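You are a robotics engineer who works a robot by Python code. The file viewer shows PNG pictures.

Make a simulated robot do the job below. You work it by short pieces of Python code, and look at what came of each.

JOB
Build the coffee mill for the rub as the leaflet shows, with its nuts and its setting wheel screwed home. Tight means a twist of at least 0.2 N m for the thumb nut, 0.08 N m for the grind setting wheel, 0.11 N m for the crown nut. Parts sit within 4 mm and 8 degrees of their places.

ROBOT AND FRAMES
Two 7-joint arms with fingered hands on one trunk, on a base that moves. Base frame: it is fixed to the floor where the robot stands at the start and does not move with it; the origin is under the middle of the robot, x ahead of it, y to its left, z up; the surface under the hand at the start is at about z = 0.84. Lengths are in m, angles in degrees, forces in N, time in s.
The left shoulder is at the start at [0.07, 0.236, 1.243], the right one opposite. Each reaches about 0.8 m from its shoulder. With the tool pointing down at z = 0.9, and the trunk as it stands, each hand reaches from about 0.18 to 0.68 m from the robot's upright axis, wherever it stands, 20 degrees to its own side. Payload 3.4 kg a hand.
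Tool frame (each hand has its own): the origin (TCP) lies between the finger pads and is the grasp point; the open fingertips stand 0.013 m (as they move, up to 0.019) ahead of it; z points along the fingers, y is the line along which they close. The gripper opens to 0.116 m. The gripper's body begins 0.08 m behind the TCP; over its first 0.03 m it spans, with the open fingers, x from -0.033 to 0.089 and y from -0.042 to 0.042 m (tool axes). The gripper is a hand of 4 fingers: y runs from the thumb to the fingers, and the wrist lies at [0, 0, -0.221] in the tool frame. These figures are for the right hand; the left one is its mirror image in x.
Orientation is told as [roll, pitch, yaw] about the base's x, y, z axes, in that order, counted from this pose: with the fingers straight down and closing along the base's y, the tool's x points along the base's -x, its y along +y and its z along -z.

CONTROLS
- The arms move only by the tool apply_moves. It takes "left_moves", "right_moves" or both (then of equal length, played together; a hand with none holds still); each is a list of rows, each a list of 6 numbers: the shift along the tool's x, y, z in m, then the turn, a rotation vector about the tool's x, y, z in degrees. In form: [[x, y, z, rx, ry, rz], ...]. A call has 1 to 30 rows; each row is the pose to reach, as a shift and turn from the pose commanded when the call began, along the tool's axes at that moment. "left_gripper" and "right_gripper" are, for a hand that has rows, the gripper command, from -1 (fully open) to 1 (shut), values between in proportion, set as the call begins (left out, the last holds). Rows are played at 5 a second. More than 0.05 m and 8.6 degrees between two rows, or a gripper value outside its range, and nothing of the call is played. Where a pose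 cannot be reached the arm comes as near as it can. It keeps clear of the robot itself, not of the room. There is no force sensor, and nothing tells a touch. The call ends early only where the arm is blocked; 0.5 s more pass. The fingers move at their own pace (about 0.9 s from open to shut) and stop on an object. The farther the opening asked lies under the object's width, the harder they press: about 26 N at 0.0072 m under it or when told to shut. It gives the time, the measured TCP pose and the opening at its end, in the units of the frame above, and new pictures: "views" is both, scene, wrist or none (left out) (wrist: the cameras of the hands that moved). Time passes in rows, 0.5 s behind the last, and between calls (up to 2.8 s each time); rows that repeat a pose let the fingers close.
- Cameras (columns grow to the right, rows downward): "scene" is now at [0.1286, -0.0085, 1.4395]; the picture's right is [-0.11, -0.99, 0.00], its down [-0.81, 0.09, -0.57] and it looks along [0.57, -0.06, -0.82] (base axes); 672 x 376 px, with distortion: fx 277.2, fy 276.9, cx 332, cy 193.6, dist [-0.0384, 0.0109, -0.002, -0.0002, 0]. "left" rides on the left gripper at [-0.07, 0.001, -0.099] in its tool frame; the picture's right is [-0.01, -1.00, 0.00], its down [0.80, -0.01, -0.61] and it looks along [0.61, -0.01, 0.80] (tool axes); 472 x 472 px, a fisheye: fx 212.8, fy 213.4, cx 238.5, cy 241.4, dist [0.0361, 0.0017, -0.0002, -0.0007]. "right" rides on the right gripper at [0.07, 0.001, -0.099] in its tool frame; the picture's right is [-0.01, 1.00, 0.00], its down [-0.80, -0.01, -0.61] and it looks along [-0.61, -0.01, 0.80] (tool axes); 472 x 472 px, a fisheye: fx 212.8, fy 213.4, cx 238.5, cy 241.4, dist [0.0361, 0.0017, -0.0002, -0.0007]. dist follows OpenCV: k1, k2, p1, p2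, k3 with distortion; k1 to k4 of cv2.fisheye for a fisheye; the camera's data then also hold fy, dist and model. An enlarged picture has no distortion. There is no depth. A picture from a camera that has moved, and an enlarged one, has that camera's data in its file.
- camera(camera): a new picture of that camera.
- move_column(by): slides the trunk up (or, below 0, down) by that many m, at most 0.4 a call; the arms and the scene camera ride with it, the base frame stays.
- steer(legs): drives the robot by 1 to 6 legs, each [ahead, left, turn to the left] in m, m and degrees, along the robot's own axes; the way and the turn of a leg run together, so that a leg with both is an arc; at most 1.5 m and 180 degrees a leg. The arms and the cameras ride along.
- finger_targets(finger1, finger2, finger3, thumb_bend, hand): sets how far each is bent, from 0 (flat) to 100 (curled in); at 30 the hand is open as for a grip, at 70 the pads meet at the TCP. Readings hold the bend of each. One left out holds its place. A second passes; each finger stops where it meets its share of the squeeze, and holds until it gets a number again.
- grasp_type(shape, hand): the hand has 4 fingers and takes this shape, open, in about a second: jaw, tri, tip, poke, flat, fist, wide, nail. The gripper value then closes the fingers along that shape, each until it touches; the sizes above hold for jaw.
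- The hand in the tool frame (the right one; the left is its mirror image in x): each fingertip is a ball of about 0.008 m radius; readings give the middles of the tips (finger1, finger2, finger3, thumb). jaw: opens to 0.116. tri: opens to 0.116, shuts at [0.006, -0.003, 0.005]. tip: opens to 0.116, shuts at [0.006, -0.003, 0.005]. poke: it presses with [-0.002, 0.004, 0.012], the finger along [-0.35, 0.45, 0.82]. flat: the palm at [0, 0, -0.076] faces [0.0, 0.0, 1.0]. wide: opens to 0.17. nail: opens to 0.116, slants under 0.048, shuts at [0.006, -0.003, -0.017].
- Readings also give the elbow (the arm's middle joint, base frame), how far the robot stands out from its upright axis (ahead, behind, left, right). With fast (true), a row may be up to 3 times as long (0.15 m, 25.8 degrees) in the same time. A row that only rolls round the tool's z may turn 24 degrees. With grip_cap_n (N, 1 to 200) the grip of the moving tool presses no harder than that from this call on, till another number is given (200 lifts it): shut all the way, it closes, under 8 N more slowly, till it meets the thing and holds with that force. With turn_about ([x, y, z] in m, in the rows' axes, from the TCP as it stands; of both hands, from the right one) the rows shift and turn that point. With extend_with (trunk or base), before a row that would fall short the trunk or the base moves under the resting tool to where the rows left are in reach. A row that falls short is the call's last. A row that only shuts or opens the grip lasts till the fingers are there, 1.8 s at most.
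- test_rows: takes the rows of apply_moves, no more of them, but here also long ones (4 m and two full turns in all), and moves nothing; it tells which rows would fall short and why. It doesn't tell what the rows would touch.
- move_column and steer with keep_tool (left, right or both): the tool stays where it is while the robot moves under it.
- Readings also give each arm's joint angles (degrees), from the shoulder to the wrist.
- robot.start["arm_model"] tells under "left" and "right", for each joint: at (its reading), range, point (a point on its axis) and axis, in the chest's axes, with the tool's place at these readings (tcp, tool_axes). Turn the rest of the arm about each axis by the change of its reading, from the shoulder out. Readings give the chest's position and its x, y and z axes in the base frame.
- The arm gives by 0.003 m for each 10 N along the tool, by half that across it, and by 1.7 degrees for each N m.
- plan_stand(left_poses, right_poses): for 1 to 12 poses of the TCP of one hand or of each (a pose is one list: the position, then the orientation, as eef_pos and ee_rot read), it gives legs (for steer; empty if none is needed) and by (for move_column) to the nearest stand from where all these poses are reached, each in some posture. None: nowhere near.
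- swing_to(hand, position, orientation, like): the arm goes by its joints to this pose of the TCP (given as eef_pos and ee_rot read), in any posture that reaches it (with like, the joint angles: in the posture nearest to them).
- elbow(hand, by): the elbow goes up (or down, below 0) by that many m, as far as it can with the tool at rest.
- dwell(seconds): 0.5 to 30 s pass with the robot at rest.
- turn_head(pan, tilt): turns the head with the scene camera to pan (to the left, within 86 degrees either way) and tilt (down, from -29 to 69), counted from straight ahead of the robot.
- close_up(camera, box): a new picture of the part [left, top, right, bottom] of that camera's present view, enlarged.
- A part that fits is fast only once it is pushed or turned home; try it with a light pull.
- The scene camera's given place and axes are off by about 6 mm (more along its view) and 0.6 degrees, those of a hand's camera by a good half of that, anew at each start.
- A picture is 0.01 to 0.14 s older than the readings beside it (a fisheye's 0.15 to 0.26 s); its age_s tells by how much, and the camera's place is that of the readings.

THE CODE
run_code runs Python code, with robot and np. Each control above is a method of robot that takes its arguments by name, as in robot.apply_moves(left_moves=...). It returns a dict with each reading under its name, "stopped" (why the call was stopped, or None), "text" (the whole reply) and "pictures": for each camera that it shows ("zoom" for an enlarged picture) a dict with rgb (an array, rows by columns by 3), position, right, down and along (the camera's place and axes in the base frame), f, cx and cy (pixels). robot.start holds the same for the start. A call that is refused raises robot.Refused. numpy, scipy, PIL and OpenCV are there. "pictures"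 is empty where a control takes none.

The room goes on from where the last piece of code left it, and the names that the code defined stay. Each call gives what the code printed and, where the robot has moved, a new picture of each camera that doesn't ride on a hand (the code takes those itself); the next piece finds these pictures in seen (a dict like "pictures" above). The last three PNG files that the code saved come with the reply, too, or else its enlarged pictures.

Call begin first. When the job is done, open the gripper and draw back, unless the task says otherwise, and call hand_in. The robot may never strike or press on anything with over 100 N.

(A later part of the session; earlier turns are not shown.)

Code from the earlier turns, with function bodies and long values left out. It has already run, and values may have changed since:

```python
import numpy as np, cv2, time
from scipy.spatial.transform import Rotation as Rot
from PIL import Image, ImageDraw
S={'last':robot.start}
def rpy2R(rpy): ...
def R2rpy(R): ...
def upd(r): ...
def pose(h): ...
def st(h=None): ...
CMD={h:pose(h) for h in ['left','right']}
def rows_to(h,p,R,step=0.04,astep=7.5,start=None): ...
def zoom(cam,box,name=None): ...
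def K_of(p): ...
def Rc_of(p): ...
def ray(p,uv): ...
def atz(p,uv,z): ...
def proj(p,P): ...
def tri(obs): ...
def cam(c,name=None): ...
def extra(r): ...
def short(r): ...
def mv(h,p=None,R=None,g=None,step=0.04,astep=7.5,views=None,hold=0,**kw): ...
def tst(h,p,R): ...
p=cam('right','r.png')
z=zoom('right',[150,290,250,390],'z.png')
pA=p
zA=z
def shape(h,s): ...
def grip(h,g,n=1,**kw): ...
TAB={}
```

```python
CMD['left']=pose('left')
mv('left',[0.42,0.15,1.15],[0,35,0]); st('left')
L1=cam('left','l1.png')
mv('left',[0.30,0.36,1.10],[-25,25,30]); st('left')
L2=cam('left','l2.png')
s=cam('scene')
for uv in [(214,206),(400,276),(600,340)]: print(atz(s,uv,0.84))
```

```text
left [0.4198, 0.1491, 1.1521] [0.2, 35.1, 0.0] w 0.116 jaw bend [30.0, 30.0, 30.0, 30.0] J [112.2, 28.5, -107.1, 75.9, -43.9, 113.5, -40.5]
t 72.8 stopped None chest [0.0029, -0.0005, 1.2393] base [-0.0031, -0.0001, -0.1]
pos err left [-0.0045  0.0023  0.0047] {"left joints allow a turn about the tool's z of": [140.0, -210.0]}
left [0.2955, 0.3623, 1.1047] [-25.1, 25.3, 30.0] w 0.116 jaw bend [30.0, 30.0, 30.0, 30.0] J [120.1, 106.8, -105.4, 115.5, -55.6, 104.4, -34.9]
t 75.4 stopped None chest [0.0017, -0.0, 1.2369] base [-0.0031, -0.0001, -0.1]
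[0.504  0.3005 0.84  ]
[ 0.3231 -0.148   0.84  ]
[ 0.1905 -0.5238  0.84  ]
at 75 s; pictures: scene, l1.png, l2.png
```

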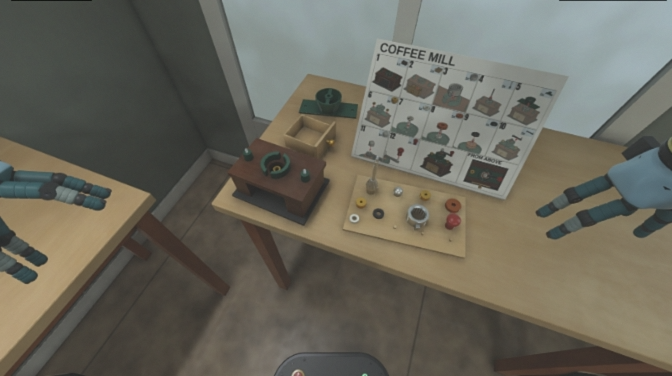

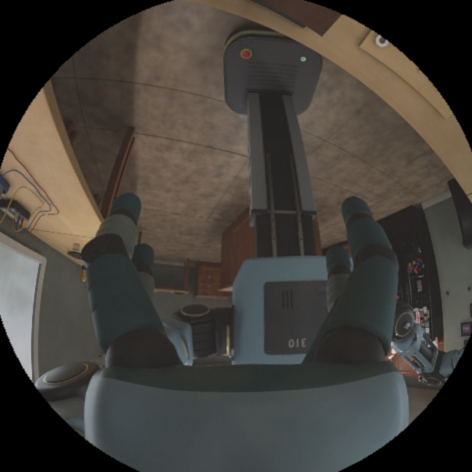

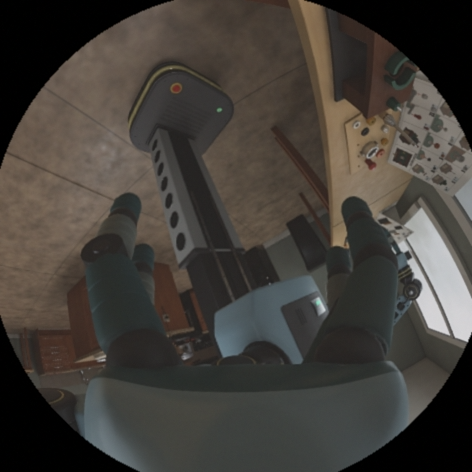

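```python
print('col top L',tri([(L1,(251,211)),(L2,(196,250))]))
print('col top R',tri([(L1,(314,213)),(L2,(243,249))]))
print('estop',tri([(L1,(246,54)),(L2,(176,88))]))
print('led',tri([(L1,(303,59)),(L2,(219,110))]))
print('trunk bottom',tri([(L1,(248,258)),(L2,(250,293))]))
print('trunk panel',tri([(L1,(265,282)),(L2,(282,307))]))
print('leaf top R',tri([(s,(567,77)),(p,(244,164)) if False else (s,(567,77))]) if False else '')
# leaflet plane from its base line and the top corners
A=np.array([0.6727,-0.0585,0.84]);B=np.array([0.520,-0.455,0.84]); tdir=(A-B)/np.linalg.norm(A-B); ndir=np.array([tdir[1],-tdir[0],0]); print(tdir,ndir,np.degrees(np.arctan2(ndir[1],ndir[0])))
for uv,P in [((377,39),A),((567,77),B)]:
    o,d=ray(s,uv); k=((P-o)@tdir)/(d@tdir); X=o+k*d; print(X,X@ndir,X@tdir)
print(A@ndir,A@tdir,B@tdir, np.array([0.504,0.3005,0])@ndir, np.array([0.19,-0.5238,0])@ndir)
for uv in [(220,200),(209,262),(204,294)]:
    X=atz(zA,uv,0.848); print(X,X@ndir,X@tdir)
```

```text
col top L (array([-0.0536,  0.1112,  0.906 ]), [2.66, 2.66])
col top R (array([-0.0639, -0.0949,  0.8993]), [5.38, 5.38])
estop (array([0.136 , 0.1266, 0.2603]), [6.41, 6.41])
led (array([ 0.1327, -0.1146,  0.2566]), [5.66, 5.66])
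trunk bottom (array([0.0811, 0.1281, 1.0863]), [0.36, 0.36])
trunk panel (array([0.1149, 0.0961, 1.1405]), [2.65, 2.65])
leaf top R 
[0.3594 0.9332 0.    ] [ 0.9332 -0.3594  0.    ] -21.062683214869168
[ 0.7998 -0.1074  1.1109] 0.7849708176947386 0.18716956004850688
[ 0.6722 -0.5136  1.0961] 0.8118464937129671 -0.23771811922685185
0.6487796974252882 0.18716956004850685 -0.23771811922685177 0.36233022869140274 0.3655536923661692
[ 0.8189 -0.3606  0.848 ] 0.8937405464739442 -0.04222405789338577
[ 0.8896 -0.2993  0.848 ] 0.9377168997092682 0.040380461203667506
[ 0.9323 -0.2616  0.848 ] 0.9640581680734803 0.09094400892369701
at 75 s; pictures: none, as the robot has not moved
```

```python
from scipy.optimize import least_squares
AM=robot.start['arm_model']
def fk(h,q):
    m=AM[h]; R=np.eye(3); t=np.zeros(3); pts=[]
    for i in range(7):
        a=np.array(m['axis'][i]); a/=np.linalg.norm(a); c=np.array(m['point'][i])
        pts.append(R@c+t)
        Ri=Rot.from_rotvec(a*np.radians(q[i]-m['at'][i])).as_matrix()
        t=R@(c-Ri@c)+t; R=R@Ri
    return R@np.array(m['tcp'])+t, R@np.array(m['tool_axes']).T, np.array(pts)
def chest():
    r=S['last']; return np.array(r['chest position']), np.array(r['chest axes']).T
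def fkw(h,q=None,ch=None):
    q=S['last'][h+'_joint angles'] if q is None else q
    c,Rc=chest() if ch is None else ch
    p,R,pts=fk(h,q); return Rc@p+c,Rc@R,pts@Rc.T+c
for h in ['left','right']:
    p_,R_,pts=fkw(h); print(p_,R2rpy(R_),pts[3],pts[5]); st(h); print(S['last'][h+'_elbow'])
def NT(n,t,z=0): return n*ndir+t*tdir+np.array([0,0,z])
def nt(P): P=np.array(P); return np.array([P@ndir,P@tdir,P[2]])
for uv in [(283,289),(292,283),(497,373),(228,290)]: print(uv,nt(atz(s,uv,0)))
print(nt(atz(s,(155,197),0.84)),nt(atz(s,(10,360),0.84)),nt(atz(s,(214,206),0.84)))
def iks(h,p,R,ch,N=40,seed=0):
    rng=np.random.default_rng(seed); lo,hi=np.array(AM[h]['range']).T; out=[]
    for k in range(N):
        q0=lo+(hi-lo)*rng.uniform(0.05,0.95,7)
        def f(q):
            pp,RR,_=fkw(h,q,ch); return np.r_[(pp-p)*10,Rot.from_matrix(RR@R.T).as_rotvec()]
        o=least_squares(f,q0,bounds=(lo+3,hi-3),max_nfev=60,x_scale=50)
        if o.cost<1e-6: out.append(o.x)
    return out
def clear_leaf(pts):
    e,w=nt(pts[3]),nt(pts[5]); L=w+(e-w)*np.linspace(0,1,30)[:,None]
    dt=np.maximum(0,np.maximum(-0.24-L[:,1],L[:,1]-0.19))
    return np.min(np.sqrt((L[:,0]-0.805)**2+(L[:,2]-1.105)**2+dt**2))
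for h,n_,t_,hd,zc in [('left',0.31,-0.15,-56,1.36),('left',0.30,-0.2,-56,1.36),('right',0.30,0.0,14,1.36)]:
    ch=(NT(n_,t_,zc),Rot.from_euler('z',hd,degrees=True).as_matrix())
    sol=iks(h,NT(0.915,0.0,0.84),rpy2R([0,0,70]),ch,30)
    res=sorted([(round(clear_leaf(fkw(h,q,ch)[2]),3),list(np.round(q))) for q in sol])
    print(h,n_,t_,hd,zc,len(sol)); [print('   ',x[0],np.array(x[1])) for x in res[::max(1,len(res)//5)]]
```

```text
[0.2932 0.3617 1.1046] [-25.1631  25.1285  30.0112] [0.0271 0.5062 1.2038] [0.3199 0.4857 1.286 ]
left [0.2955, 0.3623, 1.1047] [-25.1, 25.3, 30.0] w 0.116 jaw bend [30.0, 30.0, 30.0, 30.0] J [120.1, 106.8, -105.4, 115.5, -55.6, 104.4, -34.9]
t 75.4 stopped None chest [0.0017, -0.0, 1.2369] base [-0.0031, -0.0001, -0.1]
[0.0275, 0.507, 1.2041]
[ 0.3227 -0.3993  1.0775] [-0.3977 -0.4077  0.1655] [ 0.0449 -0.4389  1.4212] [ 0.3211 -0.3977  1.2989]
right [0.3247, -0.3994, 1.0772] [-0.3, -0.2, 0.2] w 0.1158 jaw bend [30.0, 30.0, 30.0, 27.0] J [15.4, 134.6, -24.7, 127.9, -55.9, 62.9, 103.4]
t 75.4 stopped None chest [0.0017, -0.0, 1.2369] base [-0.0031, -0.0001, -0.1]
[0.0447, -0.4396, 1.4198]
(283, 289) [0.4091 0.4252 0.    ]
(292, 283) [0.4537 0.3956 0.    ]
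(497, 373) [ 0.4097 -0.6246  0.    ]
(228, 290) [0.3015 0.6856 0.    ]
[0.3292 0.6242 0.84  ] [-0.0703  0.6225  0.84  ] [0.3624 0.4615 0.84  ]
left 0.31 -0.15 -56 1.36 12
    0.007 [ 48.  -9.  89.  68. 128.  71. -29.]
    0.015 [   8.   32.    3.   68.   31.  -81. -158.]
    0.017 [  16.   53.  -33.   68.   60.  -66. -144.]
    0.021 [  18.   55.  -38.   68. -117.   65.   37.]
    0.025 [  21.   57.  -45.   68.   66.  -62. -142.]
    0.049 [ 48.  63. -88.  68. -95.  50.  42.]
left 0.3 -0.2 -56 1.36 9
    0.005 [   8.   48.  -13.   63.   52.  -71. -156.]
    0.009 [   9.   51.  -19.   63.   57.  -69. -154.]
    0.011 [  10.   53.  -22.   63. -121.   67.   27.]
    0.02 [  10.   25.   22.   63. -161.   83.    7.]
    0.021 [ 24.   7.  52.  63. -15. -84. 166.]
    0.042 [ 38.  65. -76.  63. -94.  51.  33.]
    0.043 [ 40.  66. -79.  63. -92.  50.  33.]
    0.052 [  56.   66. -104.   63.   98.  -44. -148.]
    0.062 [ 79.  16. 144.  63.  74.  40. -41.]
right 0.3 0.0 14 1.36 16
    0.007 [  32.   30.  -35.   53.   43.  -74. -141.]
    0.013 [ 32.  -3.  35.  53. 160.  80.   9.]
    0.015 [  31.   -1.   30.   53.  -16.  -81. -169.]
    0.025 [ 63. -14. 106.  53. -81. -57. 169.]
    0.04 [  73.  -10.  128.   53. -102.  -47.  169.]
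    0.051 [  62.   40. -103.   53.  -89.   52.   50.]
at 75 s; pictures: none, as the robot has not moved
```

```python
from scipy.optimize import minimize
def best(h,p,R,ch,N=6,seed=0):
    rng=np.random.default_rng(seed); lo,hi=np.array(AM[h]['range']).T; out=[]
    for k in range(N):
        q0=lo+(hi-lo)*rng.uniform(0.05,0.95,7)
        def f(q,w=1):
            pp,RR,pts=fkw(h,q,ch); e,wr=nt(pts[3]),nt(pts[5]); d=(e-wr); ang=np.arctan2(d[2],-d[0])
            return np.r_[(pp-p)*10,Rot.from_matrix(RR@R.T).as_rotvec(),w*0.02*(np.pi/2-ang)]
        o=least_squares(f,q0,bounds=(lo+4,hi-4),max_nfev=50,x_scale=50)
        if np.linalg.norm(o.fun[:6])<0.03: out.append((round(clear_leaf(fkw(h,o.x,ch)[2]),3),np.round(o.x)))
    return sorted(out,key=lambda x:-x[0])[:2]
t0=time.time()
for h,n_,t_,hd,zc in [('left',0.38,-0.2,-21,1.3),('left',0.38,-0.1,-21,1.36),('right',0.38,0.1,-21,1.33),('left',0.35,-0.1,-41,1.38),('left',0.31,0.0,-56,1.38),('left',0.31,-0.15,-56,1.42),('left',0.28,0.05,-81,1.38),('left',0.28,-0.1,-81,1.40),('right',0.28,-0.15,39,1.36),('right',0.31,-0.1,14,1.36),('right',0.25,-0.2,69,1.36)]:
    ch=(NT(n_,t_,zc),Rot.from_euler('z',hd,degrees=True).as_matrix())
    print(h,n_,t_,hd,zc,best(h,NT(0.915,0.0,0.84),rpy2R([0,0,70]),ch))
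print(time.time()-t0)
```

```text
left 0.38 -0.2 -21 1.3 [(np.float64(0.048), array([  88.,   16., -143.,   61.,  -59.,   44.,   33.]))]
left 0.38 -0.1 -21 1.36 [(np.float64(0.038), array([  70.,   -4., -143.,   30.,  -52.,   49.,   31.])), (np.float64(0.031), array([  64.,    1., -114.,   30.,  -84.,   56.,   34.]))]
right 0.38 0.1 -21 1.33 [(np.float64(0.045), array([  79.,   -0., -143.,   44.,  -54.,   47.,   34.]))]
left 0.35 -0.1 -41 1.38 [(np.float64(0.067), array([  76.,   24., -143.,   55.,  -60.,   36.,   43.])), (np.float64(0.057), array([ 76., -13., 143.,  55.,  64.,  37., -15.]))]
left 0.31 0.0 -56 1.38 [(np.float64(0.067), array([  75.,   29., -143.,   51.,  -53.,   37.,   45.])), (np.float64(0.045), array([  51.,   38.,  -84.,   51., -103.,   56.,   51.]))]
left 0.31 -0.15 -56 1.42 [(np.float64(0.069), array([  66.,   43., -143.,   49.,  -43.,   30.,   23.])), (np.float64(0.043), array([  32.,   50.,  -65.,   49., -104.,   51.,   32.]))]
left 0.28 0.05 -81 1.38 [(np.float64(0.079), array([  75.,   60., -143.,   64.,  -55.,   29.,   48.])), (np.float64(0.058), array([ 23.,  65., -59.,  64., -99.,  50.,  55.]))]
left 0.28 -0.1 -81 1.4 [(np.float64(0.079), array([  63.,   72., -143.,   62.,  -31.,   22.,   15.])), (np.float64(0.065), array([ -5.,  74., -47.,  63., -80.,  36.,  35.]))]
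right 0.28 -0.15 39 1.36 [(np.float64(0.072), array([  77.,   47., -142.,   55.,  -51.,   37.,   51.])), (np.float64(0.059), array([ 50.,  55., -88.,  55., -91.,  52.,  58.]))]
right 0.31 -0.1 14 1.36 [(np.float64(0.049), array([  71.,   13., -143.,   32.,  -45.,   47.,   43.])), (np.float64(0.04), array([  71.,   -7.,  143.,   32., -133.,  -47., -162.]))]
right 0.25 -0.2 69 1.36 [(np.float64(0.06), array([-20.,  76., -29.,  54., -68.,  43.,  45.])), (np.float64(0.035), array([ 63.,  41., 143.,  54.,  88.,  51., -15.]))]
10.575894117355347
at 75 s; pictures: none, as the robot has not moved
```

```python
def Rtilt(az,tilt):
    # tool z tilted toward azimuth az (deg, base), camera (right hand +x) on top
    a=np.array([np.cos(np.radians(az)),np.sin(np.radians(az)),0]); s_,c_=np.sin(np.radians(tilt)),np.cos(np.radians(tilt))
    z=a*s_+np.array([0,0,-c_]); x=a*c_+np.array([0,0,s_]); return np.array([x,np.cross(z,x),z]).T
U,V=np.meshgrid(np.linspace(0,1,16),np.linspace(-0.24,0.19,30))
LEAF=np.c_[0.649+U.ravel()*(0.805-0.649),V.ravel(),0.84+U.ravel()*0.27]
def clr(pts,tcp=None):
    P=[nt(pts[1]),nt(pts[3]),nt(pts[5])]
    L=np.vstack([P[i]+(P[i+1]-P[i])*np.linspace(0,1,15)[:,None] for i in range(2)])
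    return np.min(np.linalg.norm(L[:,None]-LEAF[None],axis=2))
for h,n_,t_,hd,zc,tilt in [('right',0.30,-0.33,14,1.15,45),('right',0.30,-0.28,14,1.15,45),('right',0.27,-0.28,35,1.15,45),('right',0.27,-0.28,35,1.15,55),('right',0.27,-0.33,35,1.15,45)]:
    ch=(NT(n_,t_,zc),Rot.from_euler('z',hd,degrees=True).as_matrix())
    sol=iks(h,NT(0.90,-0.02,0.86),Rtilt(62,tilt),ch,24)
    res=sorted([(round(clr(fkw(h,q,ch)[2]),3),list(np.round(q)),list(nt(fkw(h,q,ch)[2][3]))) for q in sol])
    print(h,n_,t_,hd,zc,tilt,len(sol)); [print('   ',x[0],np.array(x[1]),np.array(x[2])) for x in res[::-1][:12:2]]
```

```text
right 0.3 -0.33 14 1.15 45 9
    0.072 [  66.   30.  -74.   66.  -95.   42. -112.] [ 0.7453 -0.4456  1.0549]
    0.07 [  71.   31.  -84.   66.  -87.   37. -112.] [ 0.7518 -0.4453  1.0744]
    0.067 [  80.   31.  -98.   66.  -75.   31. -114.] [ 0.7575 -0.4407  1.1016]
    0.061 [  88.   29. -114.   66.  122.  -24.   60.] [ 0.7593 -0.4302  1.1313]
    0.004 [ 44. -20.  25.  66.   8. -79.  29.] [ 0.6068 -0.303   0.9796]
right 0.3 -0.28 14 1.15 45 8
    0.073 [  50.   36.  -52.   77. -106.   51. -114.] [ 0.7291 -0.4397  1.014 ]
    0.065 [  85.   41. -107.   77.  109.  -26.   65.] [ 0.7639 -0.4362  1.1224]
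    0.062 [ 37.  21. -23.  77.  55. -67.  57.] [ 0.6858 -0.4024  0.9595]
    0.05 [ 34.  11. -11.  77.  45. -73.  51.] [ 0.6615 -0.3738  0.9437]
right 0.27 -0.28 35 1.15 45 6
    0.072 [ 18.  68. -25.  93.  85. -43.  68.] [ 0.7432 -0.4452  1.0502]
    0.066 [  65.   78.  -85.   93.  -79.   28. -114.] [ 0.7635 -0.438   1.1173]
    0.064 [ 10.  41.   6.  93.  63. -67.  59.] [ 0.689  -0.4034  0.9532]
right 0.27 -0.28 35 1.15 55 9
    0.088 [  11.   72.  -26.   93.  -80.   27. -125.] [ 0.74   -0.462   1.0594]
    0.088 [  7.  68. -18.  93.  95. -31.  56.] [ 0.7332 -0.4622  1.0434]
    0.083 [  58.   80.  -83.   93.  -55.   15. -139.] [ 0.7589 -0.4502  1.1141]
    0.009 [ 98.  -6. 129.  93. -46. -81. -41.] [ 0.6488 -0.1238  1.1727]
    0.006 [ 82. -16. 110.  93. -29. -92. -27.] [ 0.6111 -0.1079  1.1016]
right 0.27 -0.33 35 1.15 45 8
    0.076 [ 27.  55. -25.  86.  73. -51.  69.] [ 0.7377 -0.4443  1.0119]
    0.072 [  64.   69.  -80.   86.  -85.   31. -108.] [ 0.7702 -0.447   1.0993]
    0.066 [  88.   68. -111.   86.  108.  -23.   68.] [ 0.7761 -0.4358  1.1352]
    0.01 [102. -11. 130.  86. -57. -67. -28.] [ 0.6291 -0.1645  1.1877]
at 75 s; pictures: none, as the robot has not moved
```

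```python
def swing(h,p,R,like=None):
    R=rpy2R(R) if np.ndim(R)==1 else R
    kw={} if like is None else {'like':[float(x) for x in like]}
    r=upd(robot.swing_to(hand=h,position=[float(x) for x in p],orientation=[float(x) for x in R2rpy(R)],**kw))
    CMD[h]=(np.array(p,float),R)
    if r['stopped'] or np.linalg.norm(pose(h)[0]-p)>0.008: print('swing off',r['stopped'],extra(r)); CMD[h]=pose(h)
    return r
CMD['left']=pose('left'); CMD['right']=pose('right')
mv('left',[0.28,0.33,1.15],[0,0,0]); st('left')
swing('right',[0.23,-0.48,1.06],Rtilt(34,55),like=[15,110,-26,110,-80,27,-125]); st('right'); print(S['last']['right_elbow'],S['last']['stands out'])
```

```text
left [0.2801, 0.3298, 1.1472] [0.2, -0.2, 0.1] w 0.116 jaw bend [30.0, 30.0, 30.0, 30.0] J [124.8, 95.6, -92.4, 137.7, -67.4, 113.6, -43.1]
t 77.2 stopped None chest [0.0018, -0.0009, 1.2372] base [-0.0031, -0.0001, -0.1]
right [0.2297, -0.4799, 1.0598] [0.0, 55.2, -146.2] w 0.1158 jaw bend [30.0, 30.0, 30.0, 27.0] J [-46.5, 22.3, 81.4, 117.2, -69.1, 95.8, -153.2]
t 82.2 stopped None chest [0.0001, -0.0004, 1.2414] base [-0.0031, -0.0001, -0.1]
[-0.1025, -0.366, 1.0727] [0.374, 0.263, 0.576, 0.643]
at 82 s; pictures: scene
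```

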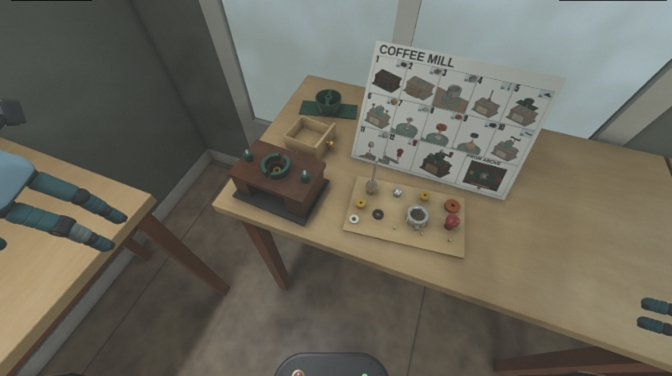

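```python
def base():
    x,y,h=S['last']['robot x, y, heading']; return np.array([x,y,0.]),h
def drive_to(P,hd=None):
    b,h=base(); d=Rot.from_euler('z',-h,degrees=True).apply(np.array([P[0],P[1],0])-b)
    legs=[]
    if np.linalg.norm(d)>0.003: legs.append([float(d[0]),float(d[1]),0.])
    if hd is not None and abs(hd-h)>0.3: legs.append([0.,0.,float(hd-h)])
    r=upd(robot.steer(legs=legs))
    for hh in ['left','right']: CMD[hh]=pose(hh)
    print('base',r['robot x, y, heading'],nt(base()[0]),r['stopped'],extra(r)); return r
drive_to(NT(0.05,-0.30),35)
drive_to(NT(0.20,-0.30))
st(); print(nt(pose('right')[0]),nt(pose('left')[0]))
r=upd(robot.turn_head(pan=-45,tilt=58))
p=cam('right','r.png')
```

```text
base [-0.0577, -0.3034, 35.1] [ 0.0552 -0.3039  0.    ] None {}
base [0.08, -0.3503, 35.4] [ 0.2005 -0.2981  0.    ] None {}
left [0.1159, 0.0811, 1.1483] [0.0, -0.2, 35.4] w 0.116 jaw bend [30.0, 30.0, 30.0, 30.0] J [127.8, 96.1, -96.0, 138.1, -68.1, 113.5, -43.2]
right [0.544, -0.6092, 1.0603] [0.1, 55.0, -110.3] w 0.1158 jaw bend [30.0, 30.0, 30.0, 27.0] J [-46.6, 22.3, 81.6, 117.5, -69.2, 95.8, -153.2]
t 88.0 stopped None chest [0.0789, -0.3493, 1.2411] base [0.08, -0.3503, 35.4]
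[ 0.7266 -0.373   1.0603] [0.079  0.1173 1.1483]
at 89 s; pictures: scene, r.png
```

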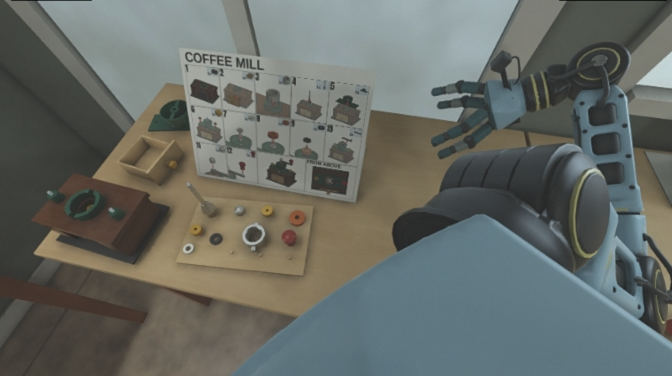

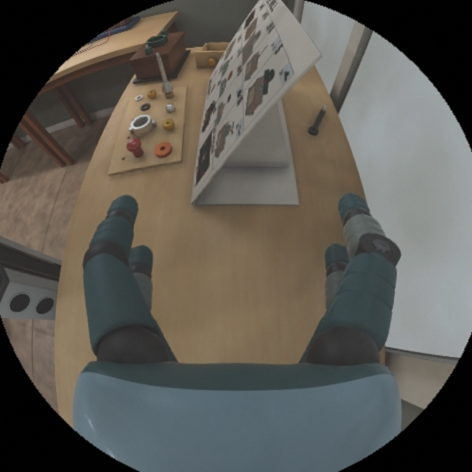

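```python
s2=cam('scene'); pB=p
X,e=tri([(s2,(378,71)),(pB,(321,55)),(s,(567,77))]); print('leaf top R',nt(X),e)
X,e=tri([(s2,(179,48)),(s,(377,39))]); print('leaf top L',nt(X),e)
X,e=tri([(s2,(357,203)),(pB,(192,204)),(pA,(286,268))]); print('leaf bot R',nt(X),e)
X,e=tri([(pB,(299,205)),(pA,(177,287))]); print('leaf back R',nt(X),e)
for uv in [(62,270),(70,230),(345,140),(383,300),(291,167)]: print(uv,nt(atz(pB,uv,0.84)))
zB=zoom('right',[275,85,355,165],'z.png')
```

```text
leaf top R [ 0.7951 -0.2324  1.1029] [1.13, 1.56, 1.65]
leaf top L [0.7904 0.1882 1.1072] [0.97, 0.97]
leaf bot R [ 0.6427 -0.2359  0.8461] [1.09, 3.33, 2.89]
leaf back R [ 0.8303 -0.2408  0.8506] [2.57, 2.57]
(62, 270) [ 0.374  -0.3661  0.84  ]
(70, 230) [ 0.3745 -0.2813  0.84  ]
(345, 140) [ 0.9742 -0.0582  0.84  ]
(383, 300) [ 0.9834 -0.4142  0.84  ]
(291, 167) [ 0.8298 -0.1522  0.84  ]
at 89 s; pictures: z.png
```

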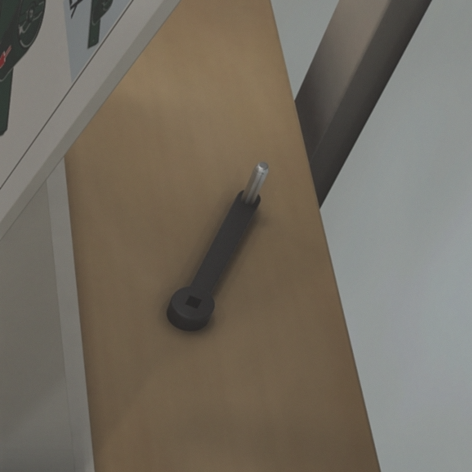

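```python
X,e=tri([(zB,(192,302)),(zA,(221,205))]); print('hub',nt(X),e)
X,e=tri([(zB,(263,165)),(zA,(204,294))]); print('pin top',nt(X),e)
drive_to(NT(0.265,-0.30))
print(nt(pose('right')[0]))
tst('right',NT(0.89,-0.30,0.98),Rtilt(69,55))
```

```text
hub [ 0.89   -0.051   0.8551] [2.22, 2.22]
pin top [0.9277 0.0188 0.8772] [2.33, 2.33]
base [0.1417, -0.3748, 35.1] [ 0.2669 -0.2988  0.    ] None {}
[ 0.7957 -0.3743  1.0602]
every row is in reach
right fingertips at the last pose, as now bent (base frame): [[0.787, -0.609, 0.993], [0.779, -0.629, 0.962], [0.656, -0.582, 0.962], [0.664, -0.562, 0.993]]
at 91 s; pictures: scene
```

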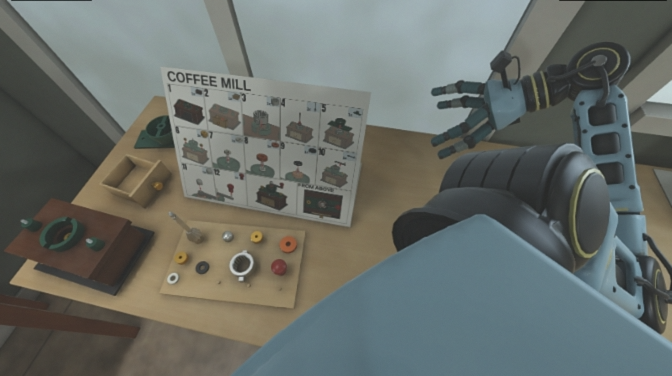

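```python
def arminfo(h):
    _,_,pts=fkw(h); print('tcp',nt(pose(h)[0]),'wrist',nt(pts[5]),'elbow',nt(pts[3]),'clr',round(clr(pts),3),S['last'][h+'_joint angles'])
LEAF=np.c_[0.643+U.ravel()*(0.80-0.643),V.ravel(),0.84+U.ravel()*0.268]
mv('right',NT(0.89,-0.30,0.98),Rtilt(69,55),g=0.2); arminfo('right')
mv('right',NT(0.895,-0.20,0.93),Rtilt(69,55),step=0.025); arminfo('right')
p=cam('right','r.png'); pC=p
uv=proj(p,NT(0.9,-0.03,0.855)); print(uv)
zC=zoom('right',[uv[0]-45,uv[1]-45,uv[0]+45,uv[1]+45],'z.png')
```

```text
tcp [ 0.8886 -0.3002  0.9801] wrist [ 0.8881 -0.4842  1.1086] elbow [ 0.5965 -0.5603  1.063 ] clr 0.259 [-33.8, 36.7, 57.9, 97.4, -79.7, 82.1, -159.3]
tcp [ 0.8925 -0.1992  0.9277] wrist [ 0.8901 -0.3818  1.0573] elbow [ 0.6211 -0.5248  1.0458] clr 0.175 [-23.0, 38.5, 37.3, 95.4, -87.5, 68.2, -155.6]
[243.728  126.0236]
at 95 s; pictures: scene, r.png, z.png
```

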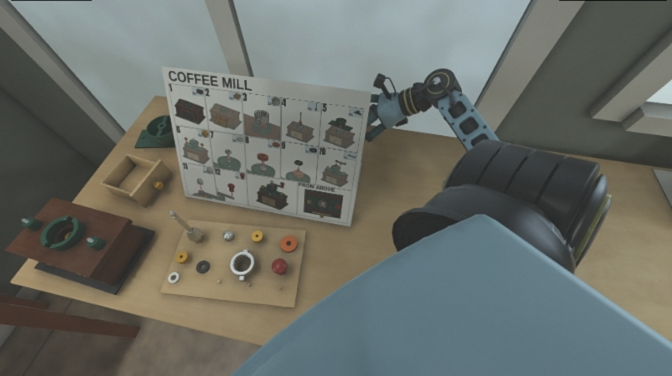

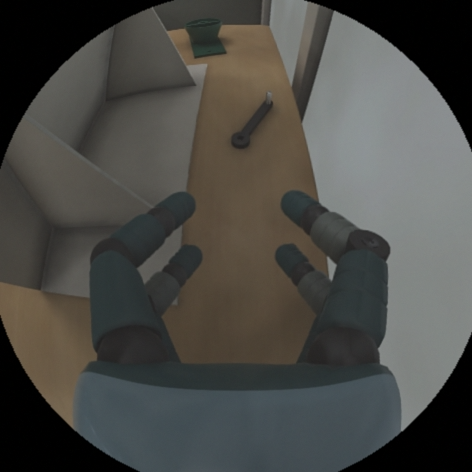

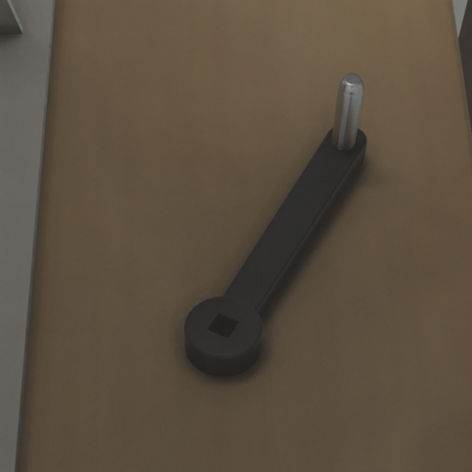

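```python
X,e=tri([(zC,(224,325)),(zB,(192,302)),(zA,(221,205))]); print('hub',nt(X),e)
X,e=tri([(zC,(351,78)),(zB,(263,165)),(zA,(204,294))]); print('pin top',nt(X),e)
mv('right',NT(0.893,-0.08,0.91),Rtilt(69,55),step=0.025); arminfo('right')
p=cam('right','r.png'); pD=p
uv=proj(p,NT(0.905,-0.02,0.86)); print(uv)
zD=zoom('right',[uv[0]-70,uv[1]-70,uv[0]+70,uv[1]+70],'z.png')
```

```text
hub [ 0.8949 -0.0431  0.8488] [1.89, 1.75, 3.49]
pin top [0.9342 0.0296 0.8703] [2.17, 1.76, 3.84]
tcp [ 0.8903 -0.0804  0.9094] wrist [ 0.8896 -0.2624  1.0381] elbow [ 0.6598 -0.4627  1.0359] clr 0.096 [-4.2, 40.3, 14.6, 89.0, -96.7, 58.2, -146.7]
[255.1183 187.8148]
at 96 s; pictures: scene, r.png, z.png
```

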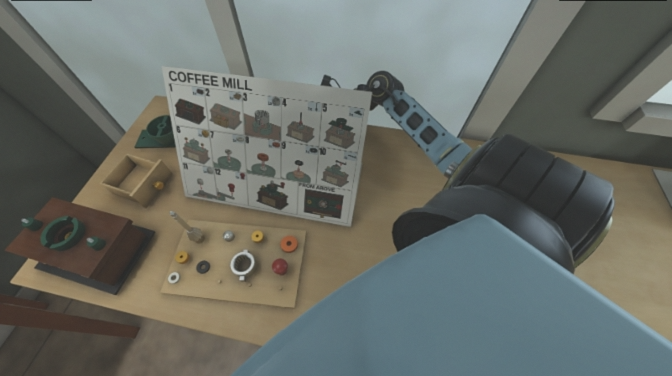

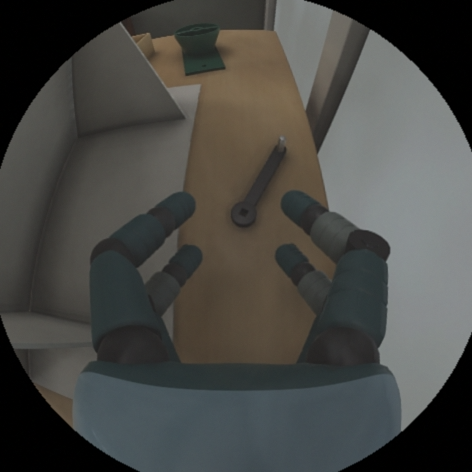

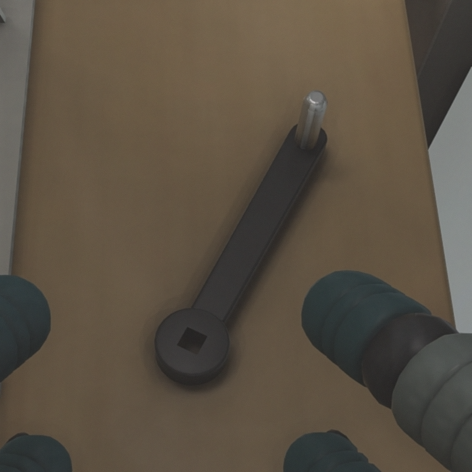

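```python
H,e=tri([(zC,(224,325)),(zD,(192,341))]); print('hub',nt(H),e)
X,e=tri([(zC,(351,78)),(zD,(317,98))]); print('pin top',nt(X),e)
X,e=tri([(zC,(345,147)),(zD,(308,146))]); print('pin base',nt(X),e)
print(np.linalg.norm(atz(zD,(156,341),H[2])-atz(zD,(229,341),H[2])), np.linalg.norm(atz(zD,(186,327),H[2])-atz(zD,(207,334),H[2])))
print(nt(atz(zC,(224,351),H[2])),nt(atz(zC,(224,377),0.84)))
X,e=tri([(pC,(207,64)),(pD,(201,86))]); print('leaf base corner',nt(X),e)
X,e=tri([(pC,(271,26)),(pD,(275,31))]); print('table corner',nt(X),e)
# fingertip projections
P_,R_=pose('right')
for f in S['last']['right_fingertips']: print(f,proj(pD,P_+R_@np.array(f)))
```

```text
hub [ 0.8959 -0.0343  0.8382] [0.65, 0.65]
pin top [0.9378 0.0442 0.8589] [0.44, 0.44]
pin base [0.9392 0.0444 0.8368] [0.43, 0.43]
0.023840896283570615 0.0073286016190292945
[ 0.8964 -0.0446  0.8382] [ 0.8962 -0.0562  0.84  ]
leaf base corner [0.8359 0.1737 0.8437] [0.27, 0.27]
table corner [1.0115 0.6493 0.7793] [4.03, 4.03]
[0.0192, 0.0313, 0.0051] [295.742  199.1013]
[-0.019, 0.0312, 0.0053] [287.0752 252.7499]
[-0.0188, -0.0314, 0.0054] [190.2792 253.0345]
[0.0192, -0.0305, 0.0045] [181.9961 200.4452]
at 96 s; pictures: none, as the robot has not moved
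```

```python
CAL={'left':np.zeros(6),'right':np.zeros(6)}
def tag(p,c):
    p=dict(p); p['cam']=c
    if c in CAL:
        p['tcp']=pose(c); p['tips']=np.array(S['last'][c+'_fingertips'])
    p['raw']={k:np.array(p[k],float) for k in ['position','right','down','along']}
    return cal(p)
def cal(p,x=None):
    if p['cam'] not in CAL: return p
    x=CAL[p['cam']] if x is None else x
    q=dict(p); R=p['tcp'][1]; W=Rot.from_rotvec(R@x[3:]).as_matrix()
    q['position']=p['raw']['position']+R@x[:3]
    for k in ['right','down','along']: q[k]=W@p['raw'][k]
    return q
def cam(c,name=None):
    r=robot.camera(camera=c); p=tag(r['pictures'][c],c)
    if name: Image.fromarray(p['rgb']).save(name)
    return p
def zoom(c,box,name=None):
    r=robot.close_up(camera=c,box=[int(round(b)) for b in box]); p=tag(r['pictures']['zoom'],c)
    if name: Image.fromarray(p['rgb']).save(name)
    return p
def zat(c,P,half=40,name=None,full=None):
    full=cam(c) if full is None else full
    u,v=proj(full,P); H_,W_=full['rgb'].shape[:2]
    hw=half*(W_/H_)
    u=min(max(u,hw),W_-hw); v=min(max(v,half),H_-half)
    return zoom(c,[u-hw,v-half,u+hw,v+half],name)
def circ(C,r,n=(0,0,1),N=60):
    n=np.array(n,float); n/=np.linalg.norm(n); a=np.cross(n,[0.3,0.9,0.1]); a/=np.linalg.norm(a); b=np.cross(n,a)
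    t=np.linspace(0,2*np.pi,N+1)[:,None]; return np.array(C)+r*(np.cos(t)*a+np.sin(t)*b)
def ball(p,C,r): return circ(C,r,np.array(C)-p['position'])
def show(p,curves=(),pts=(),name='o.png',sc=2,gain=1.0,grid=0):
    im=np.clip(p['rgb'].astype(float)*gain,0,255).astype(np.uint8)
    im=Image.fromarray(im); im=im.resize((im.width*sc,im.height*sc),Image.BICUBIC); d=ImageDraw.Draw(im)
    cols=['red','lime','cyan','yellow','magenta','orange']
    for i,c in enumerate(curves):
        uv=(proj(p,c)+0.5)*sc-0.5; d.line([tuple(x) for x in uv],fill=cols[i%6],width=1)
    for i,P in enumerate(pts):
        u,v=(proj(p,P)+0.5)*sc-0.5; d.line([u-5,v,u+5,v],fill=cols[i%6]); d.line([u,v-5,u,v+5],fill=cols[i%6])
    if name: im.save(name)
    return im
def tipsw(p): return p['tcp'][0]+p['tips']@p['tcp'][1].T
pD=cam('right'); zD2=zoom('right',[160,150,320,310])
show(zD2,[ball(zD2,c,0.008) for c in tipsw(zD2)],name='o1.png',gain=1.5)
zD=zat('right',NT(0.905,-0.02,0.85),60,'z1.png')
mv('right',NT(0.893,-0.03,0.95),Rtilt(69,55),step=0.02); arminfo('right')
zE=zat('right',NT(0.905,-0.02,0.85),55,'z2.png')
```

```text
tcp [ 0.8894 -0.0294  0.9514] wrist [ 0.888  -0.2121  1.0792] elbow [ 0.6808 -0.4326  1.0424] clr 0.057 [6.0, 41.2, 7.8, 89.9, -102.5, 59.4, -136.8]
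at 97 s; pictures: scene, o1.png, z1.png, z2.png
```

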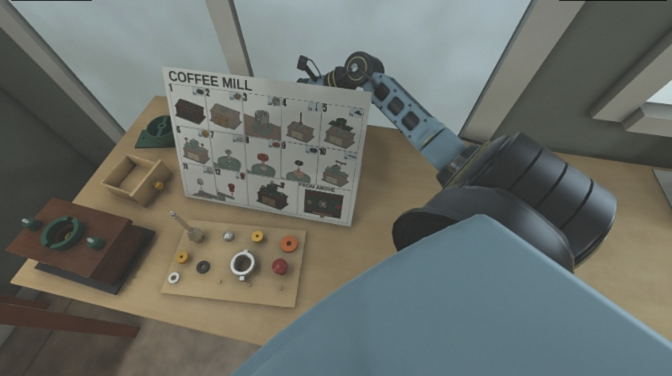

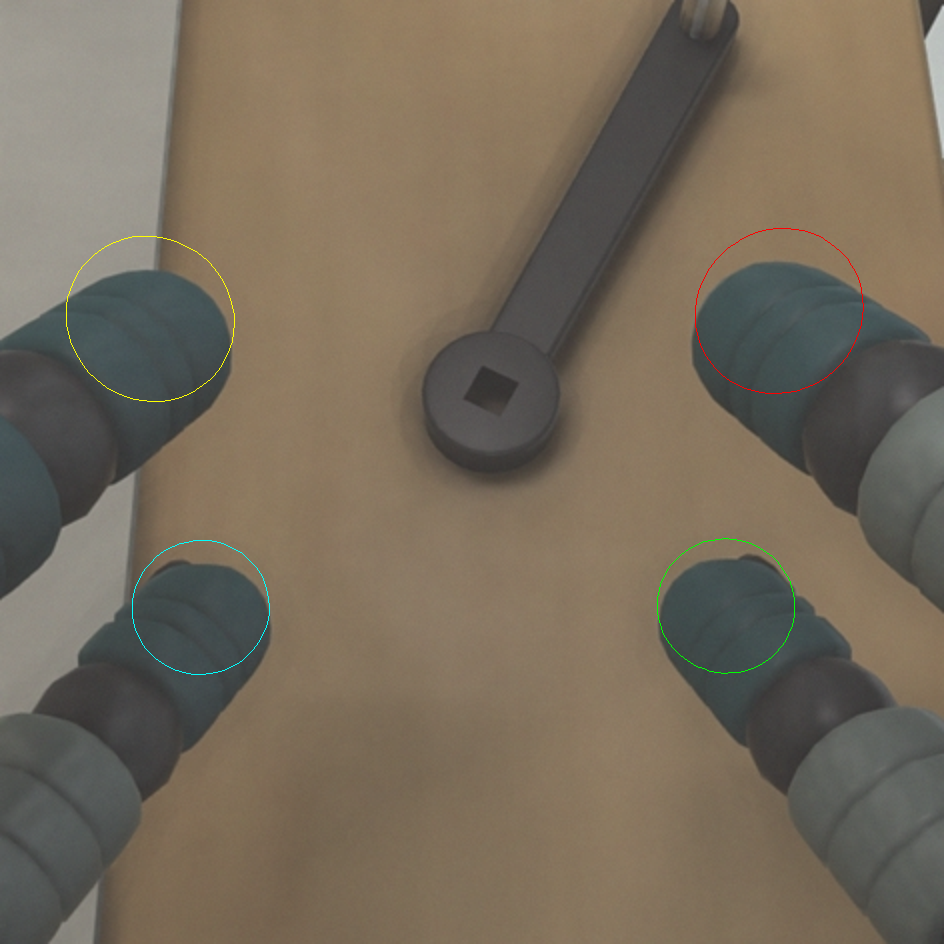

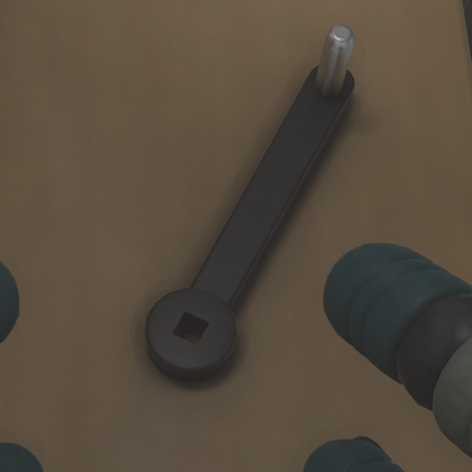

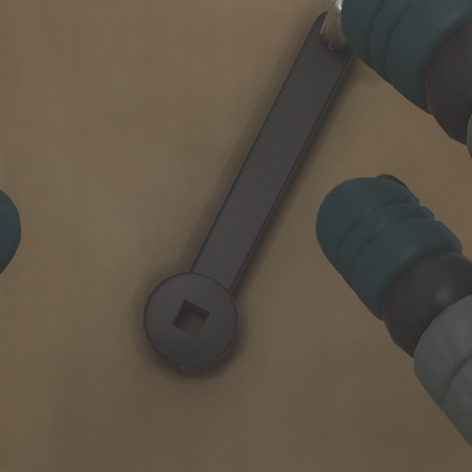

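```python
mv('right',NT(0.896,-0.07,0.91),Rtilt(69,55),step=0.02); arminfo('right')
CAL['right'][:3]=-0.003*np.array([-0.80,-0.01,-0.61])
zD,zE=cal(zD),cal(zE)
H,e=tri([(zD,(191,328)),(zE,(190,317))]); print('hub',nt(H),e)
X,e=tri([(zD,(333,90)),(zE,(335,42))]); print('pin base',nt(X),e)
print(np.linalg.norm(atz(zE,(144,317),H[2])-atz(zE,(237,317),H[2])), np.linalg.norm(atz(zE,(183,299),H[2])-atz(zE,(209,311),H[2])))
zF=zat('right',NT(0.905,-0.02,0.85),60,'z1.png')
```

```text
tcp [ 0.893  -0.0689  0.9081] wrist [ 0.8917 -0.2513  1.0363] elbow [ 0.664  -0.4539  1.0355] clr 0.091 [-1.5, 40.1, 12.3, 87.2, -97.4, 57.5, -146.6]
hub [ 0.8948 -0.0403  0.8583] [0.07, 0.07]
pin base [0.9353 0.0343 0.8529] [0.06, 0.06]
0.022288782590446393 0.006863100505258051
at 99 s; pictures: scene, z1.png
```

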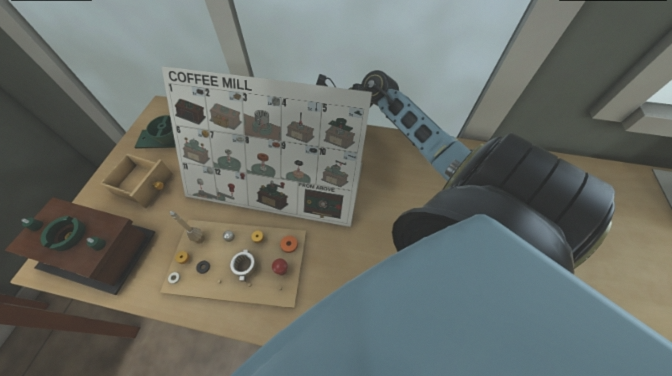

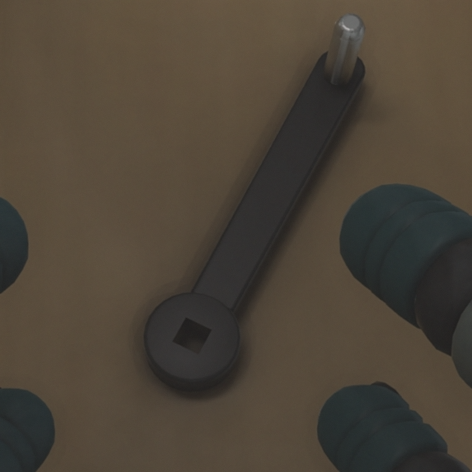

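```python
def dwell(s=0.5): return upd(robot.dwell(seconds=s))
dwell(0.5)
zF=zat('right',NT(0.905,-0.02,0.85),60,'z1.png'); print(zF['tcp'][0])
mv('right',NT(0.896,-0.16,0.89),step=0.02); dwell(0.6); arminfo('right')
zG=zat('right',NT(0.905,-0.02,0.85),45,'z2.png')
mv('right',NT(0.90,-0.08,0.95),step=0.02); dwell(0.6); arminfo('right')
zH=zat('right',NT(0.905,-0.02,0.85),50,'z3.png')
```

```text
[ 0.8084 -0.3857  0.9076]
tcp [ 0.8936 -0.1603  0.89  ] wrist [ 0.8922 -0.3446  1.0176] elbow [ 0.6329 -0.5036  1.0374] clr 0.157 [-16.7, 38.9, 26.9, 89.1, -89.1, 62.0, -157.8]
tcp [ 0.8969 -0.0806  0.9498] wrist [ 0.896  -0.2636  1.0796] elbow [ 0.6711 -0.4672  1.0495] clr 0.089 [-3.3, 43.7, 16.4, 92.1, -96.1, 60.9, -141.7]
at 104 s; pictures: scene, z1.png, z2.png, z3.png
```

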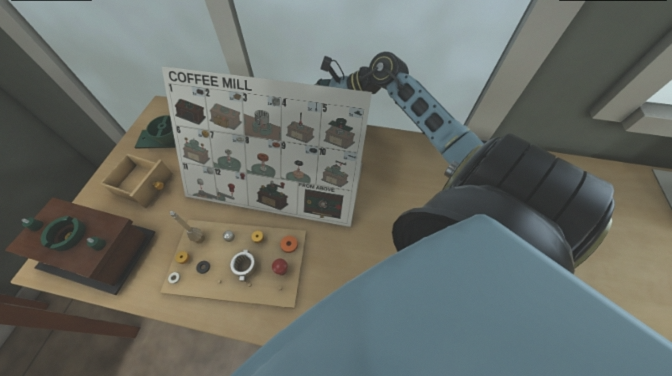

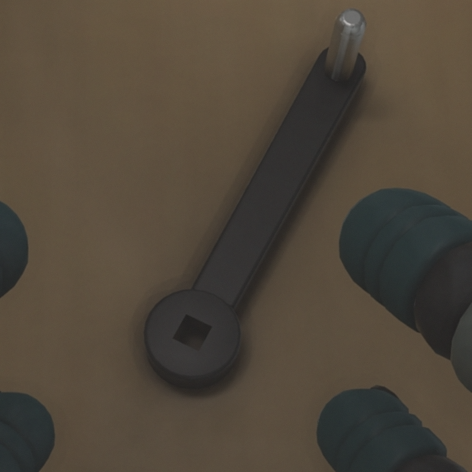

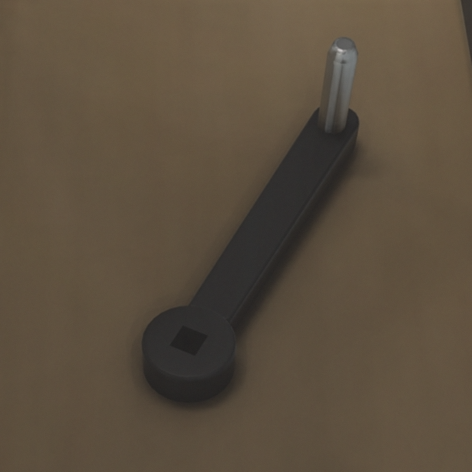

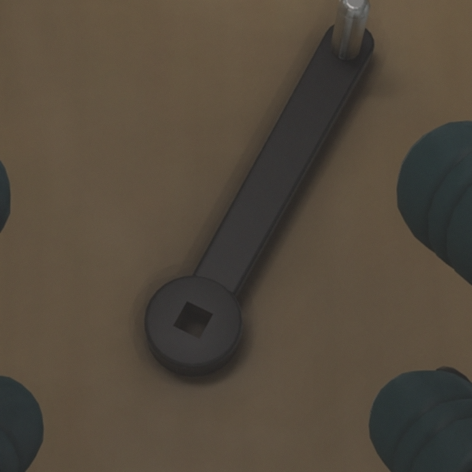

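```python
H,e=tri([(zF,(192,332)),(zG,(189,340)),(zH,(193.5,319))]); print('hub',nt(H),e)
X,e=tri([(zF,(351,18)),(zG,(344,44))]); print('pin top',nt(X),e)
X,e=tri([(zF,(341,71)),(zG,(334,123)),(zH,(346,49))]); print('pin base',nt(X),e, np.linalg.norm((X-H)[:2]))
print(np.linalg.norm(atz(zF,(145,332),H[2])-atz(zF,(240,332),H[2])), np.linalg.norm(atz(zF,(186,314),H[2])-atz(zF,(211,326),H[2])))
show(zG,[circ(H,0.0115),circ(H-[0,0,0.010],0.0115)],name='o.png',gain=1.6)
```

```text
hub [ 0.895  -0.0401  0.8481] [0.79, 0.63, 0.76]
pin top [0.9354 0.0359 0.8671] [0.61, 0.61]
pin base [0.9365 0.0368 0.8475] [0.99, 0.79, 0.49] 0.08740309324291667
0.023321142778270635 0.006928875349199211
at 104 s; pictures: o.png
```

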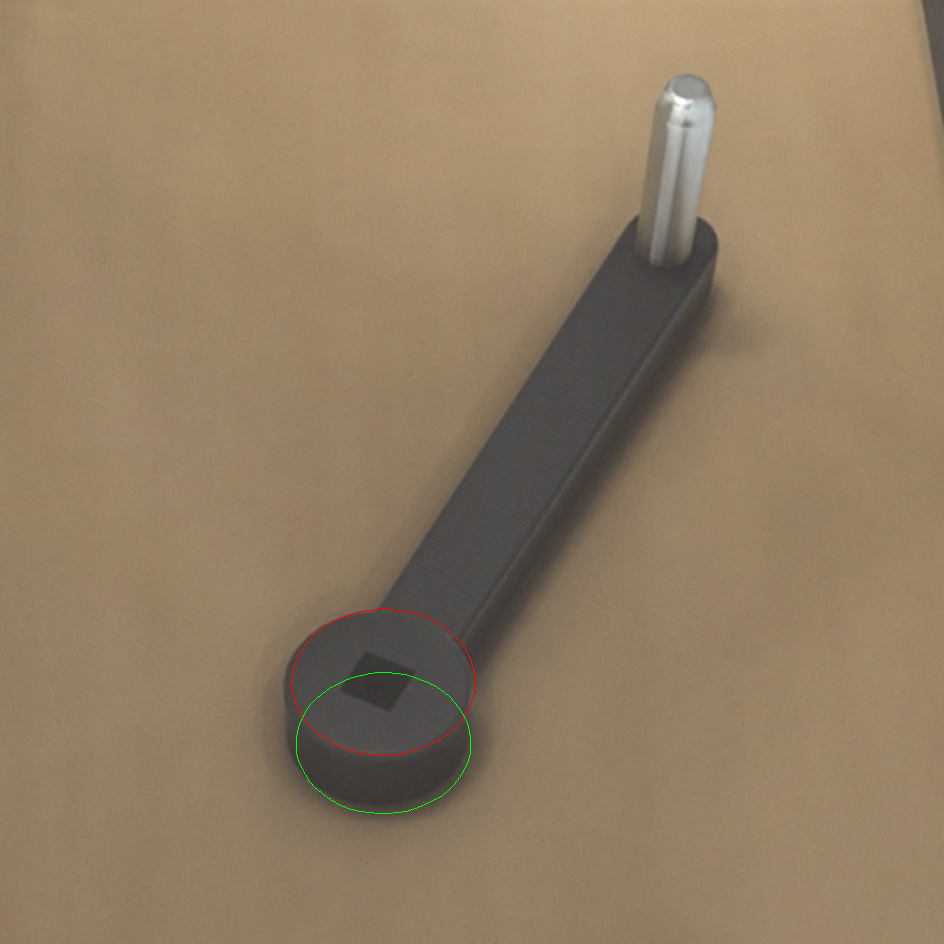

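```python
Rg=Rtilt(69,55)
def at_tip(P,R,off): return np.array(P)-R@np.array(off)
LOW=[-0.019,0,0.004]; UP=[0.019,0,0.004]
def servo(h,p,R=None,n=2,tol=0.0006,**kw):
    # correct the commanded pose so that the measured one meets p
    for k in range(n):
        dwell(0.5); e=np.array(p)-pose(h)[0]
        if np.linalg.norm(e)<tol: break
        mv(h,CMD[h][0]+e,**kw)
    else: dwell(0.5)
    return pose(h)[0]-p
T=at_tip([H[0],H[1],0.862],Rg,LOW)
mv('right',T+[0,0,0.02]-0.02*tdir,step=0.02); arminfo('right')
mv('right',T,step=0.01); print(servo('right',T)); arminfo('right')
T=at_tip([H[0],H[1],0.850],Rg,LOW)
mv('right',CMD['right'][0]-[0,0,0.012],step=0.004); dwell(); print(pose('right')[0]-T); print(S['last']['right_fingertips'],S['last']['right_bend'])
z=zat('right',H,60); show(z,[circ(H,0.012)]+[ball(z,c,0.008) for c in tipsw(z)],name='o.png',gain=1.6)
```

```text
tcp [ 0.8939 -0.0525  0.9015] wrist [ 0.8914 -0.2343  1.0301] elbow [ 0.6674 -0.441   1.0358] clr 0.083 [2.1, 39.5, 8.6, 84.3, -98.3, 56.0, -146.7]
[-0.0004  0.0002  0.0002]
tcp [ 0.8945 -0.0325  0.8801] wrist [ 0.8924 -0.214   1.0101] elbow [ 0.669  -0.4203  1.0313] clr 0.075 [6.8, 37.2, 4.5, 78.6, -99.5, 54.1, -149.0]
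[ 0.0006  0.0018 -0.0007]
[[0.0192, 0.0313, 0.0051], [-0.019, 0.0312, 0.0053], [-0.0188, -0.0314, 0.0054], [0.0192, -0.0305, 0.0045]] [54.0, 54.0, 54.0, 54.0]
at 110 s; pictures: scene, o.png
```

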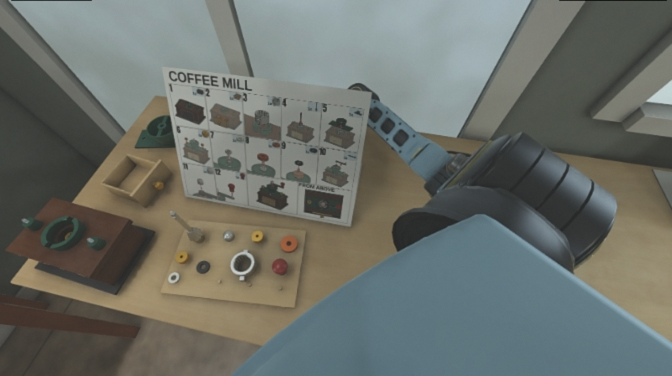

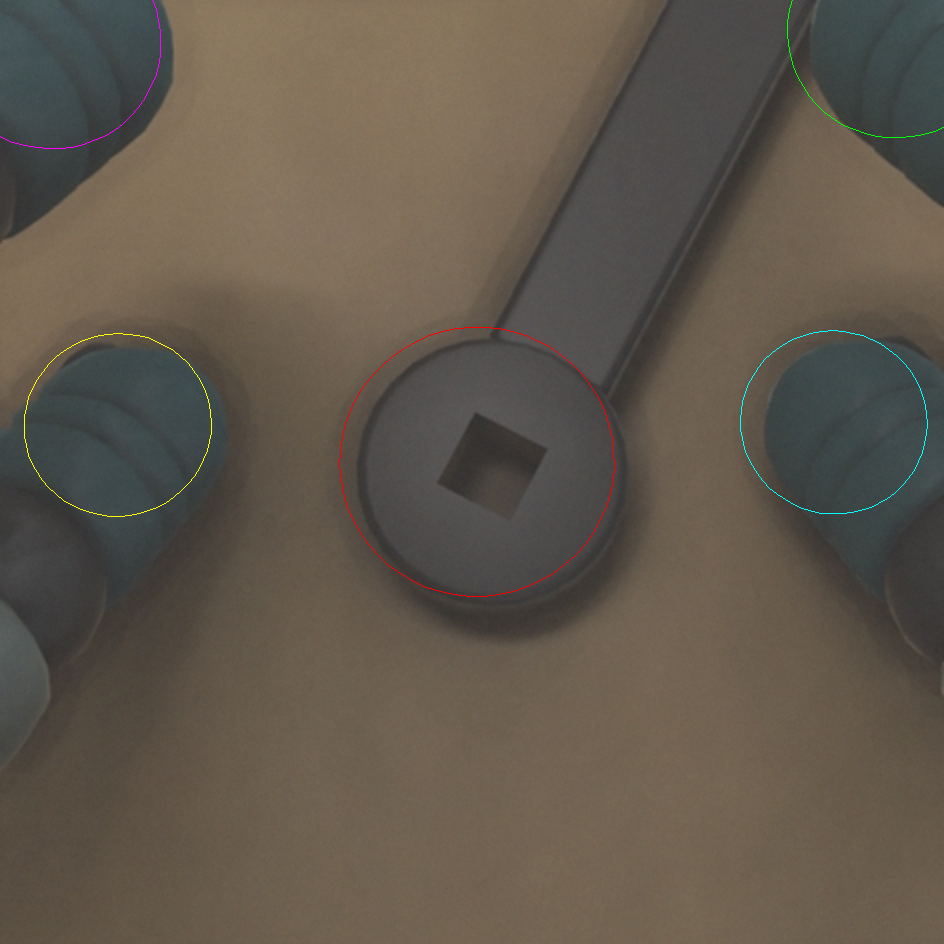

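```python
for q in [zD2,zF,zG,zH,z]:
    P_,R_=q['tcp']; print(R_.T@(q['raw']['position']-P_))
mv('right',CMD['right'][0]-0.003*tdir-[0,0,0.001],step=0.004); dwell(); print(pose('right')[0]-T)
r=grip('right',1,6,grip_cap_n=12); print(r['right_grip_width'],r['right_bend'],r['right_fingertips']); print(extra(r))
dwell()
z=zat('right',H,60); show(z,[circ(H,0.012)]+[ball(z,c,0.008) for c in tipsw(z)],name='o.png',gain=1.6)
```

```text
[ 0.0691  0.0007 -0.0978]
[ 0.0701  0.0009 -0.1004]
[ 0.0693  0.0003 -0.0986]
[ 0.0708  0.0018 -0.0989]
[ 0.0694  0.0021 -0.1001]
[-0.0006 -0.0016 -0.0014]
0.0069 [72.0, 66.0, 65.0, 73.0] [[0.0184, 0.0034, 0.0026], [-0.0187, 0.0143, 0.0037], [-0.0186, -0.016, 0.0043], [0.0183, -0.0068, 0.0044]]
{"right joints allow a turn about the tool's z of": [350.0, -20.0]}
at 118 s; pictures: scene, o.png
```

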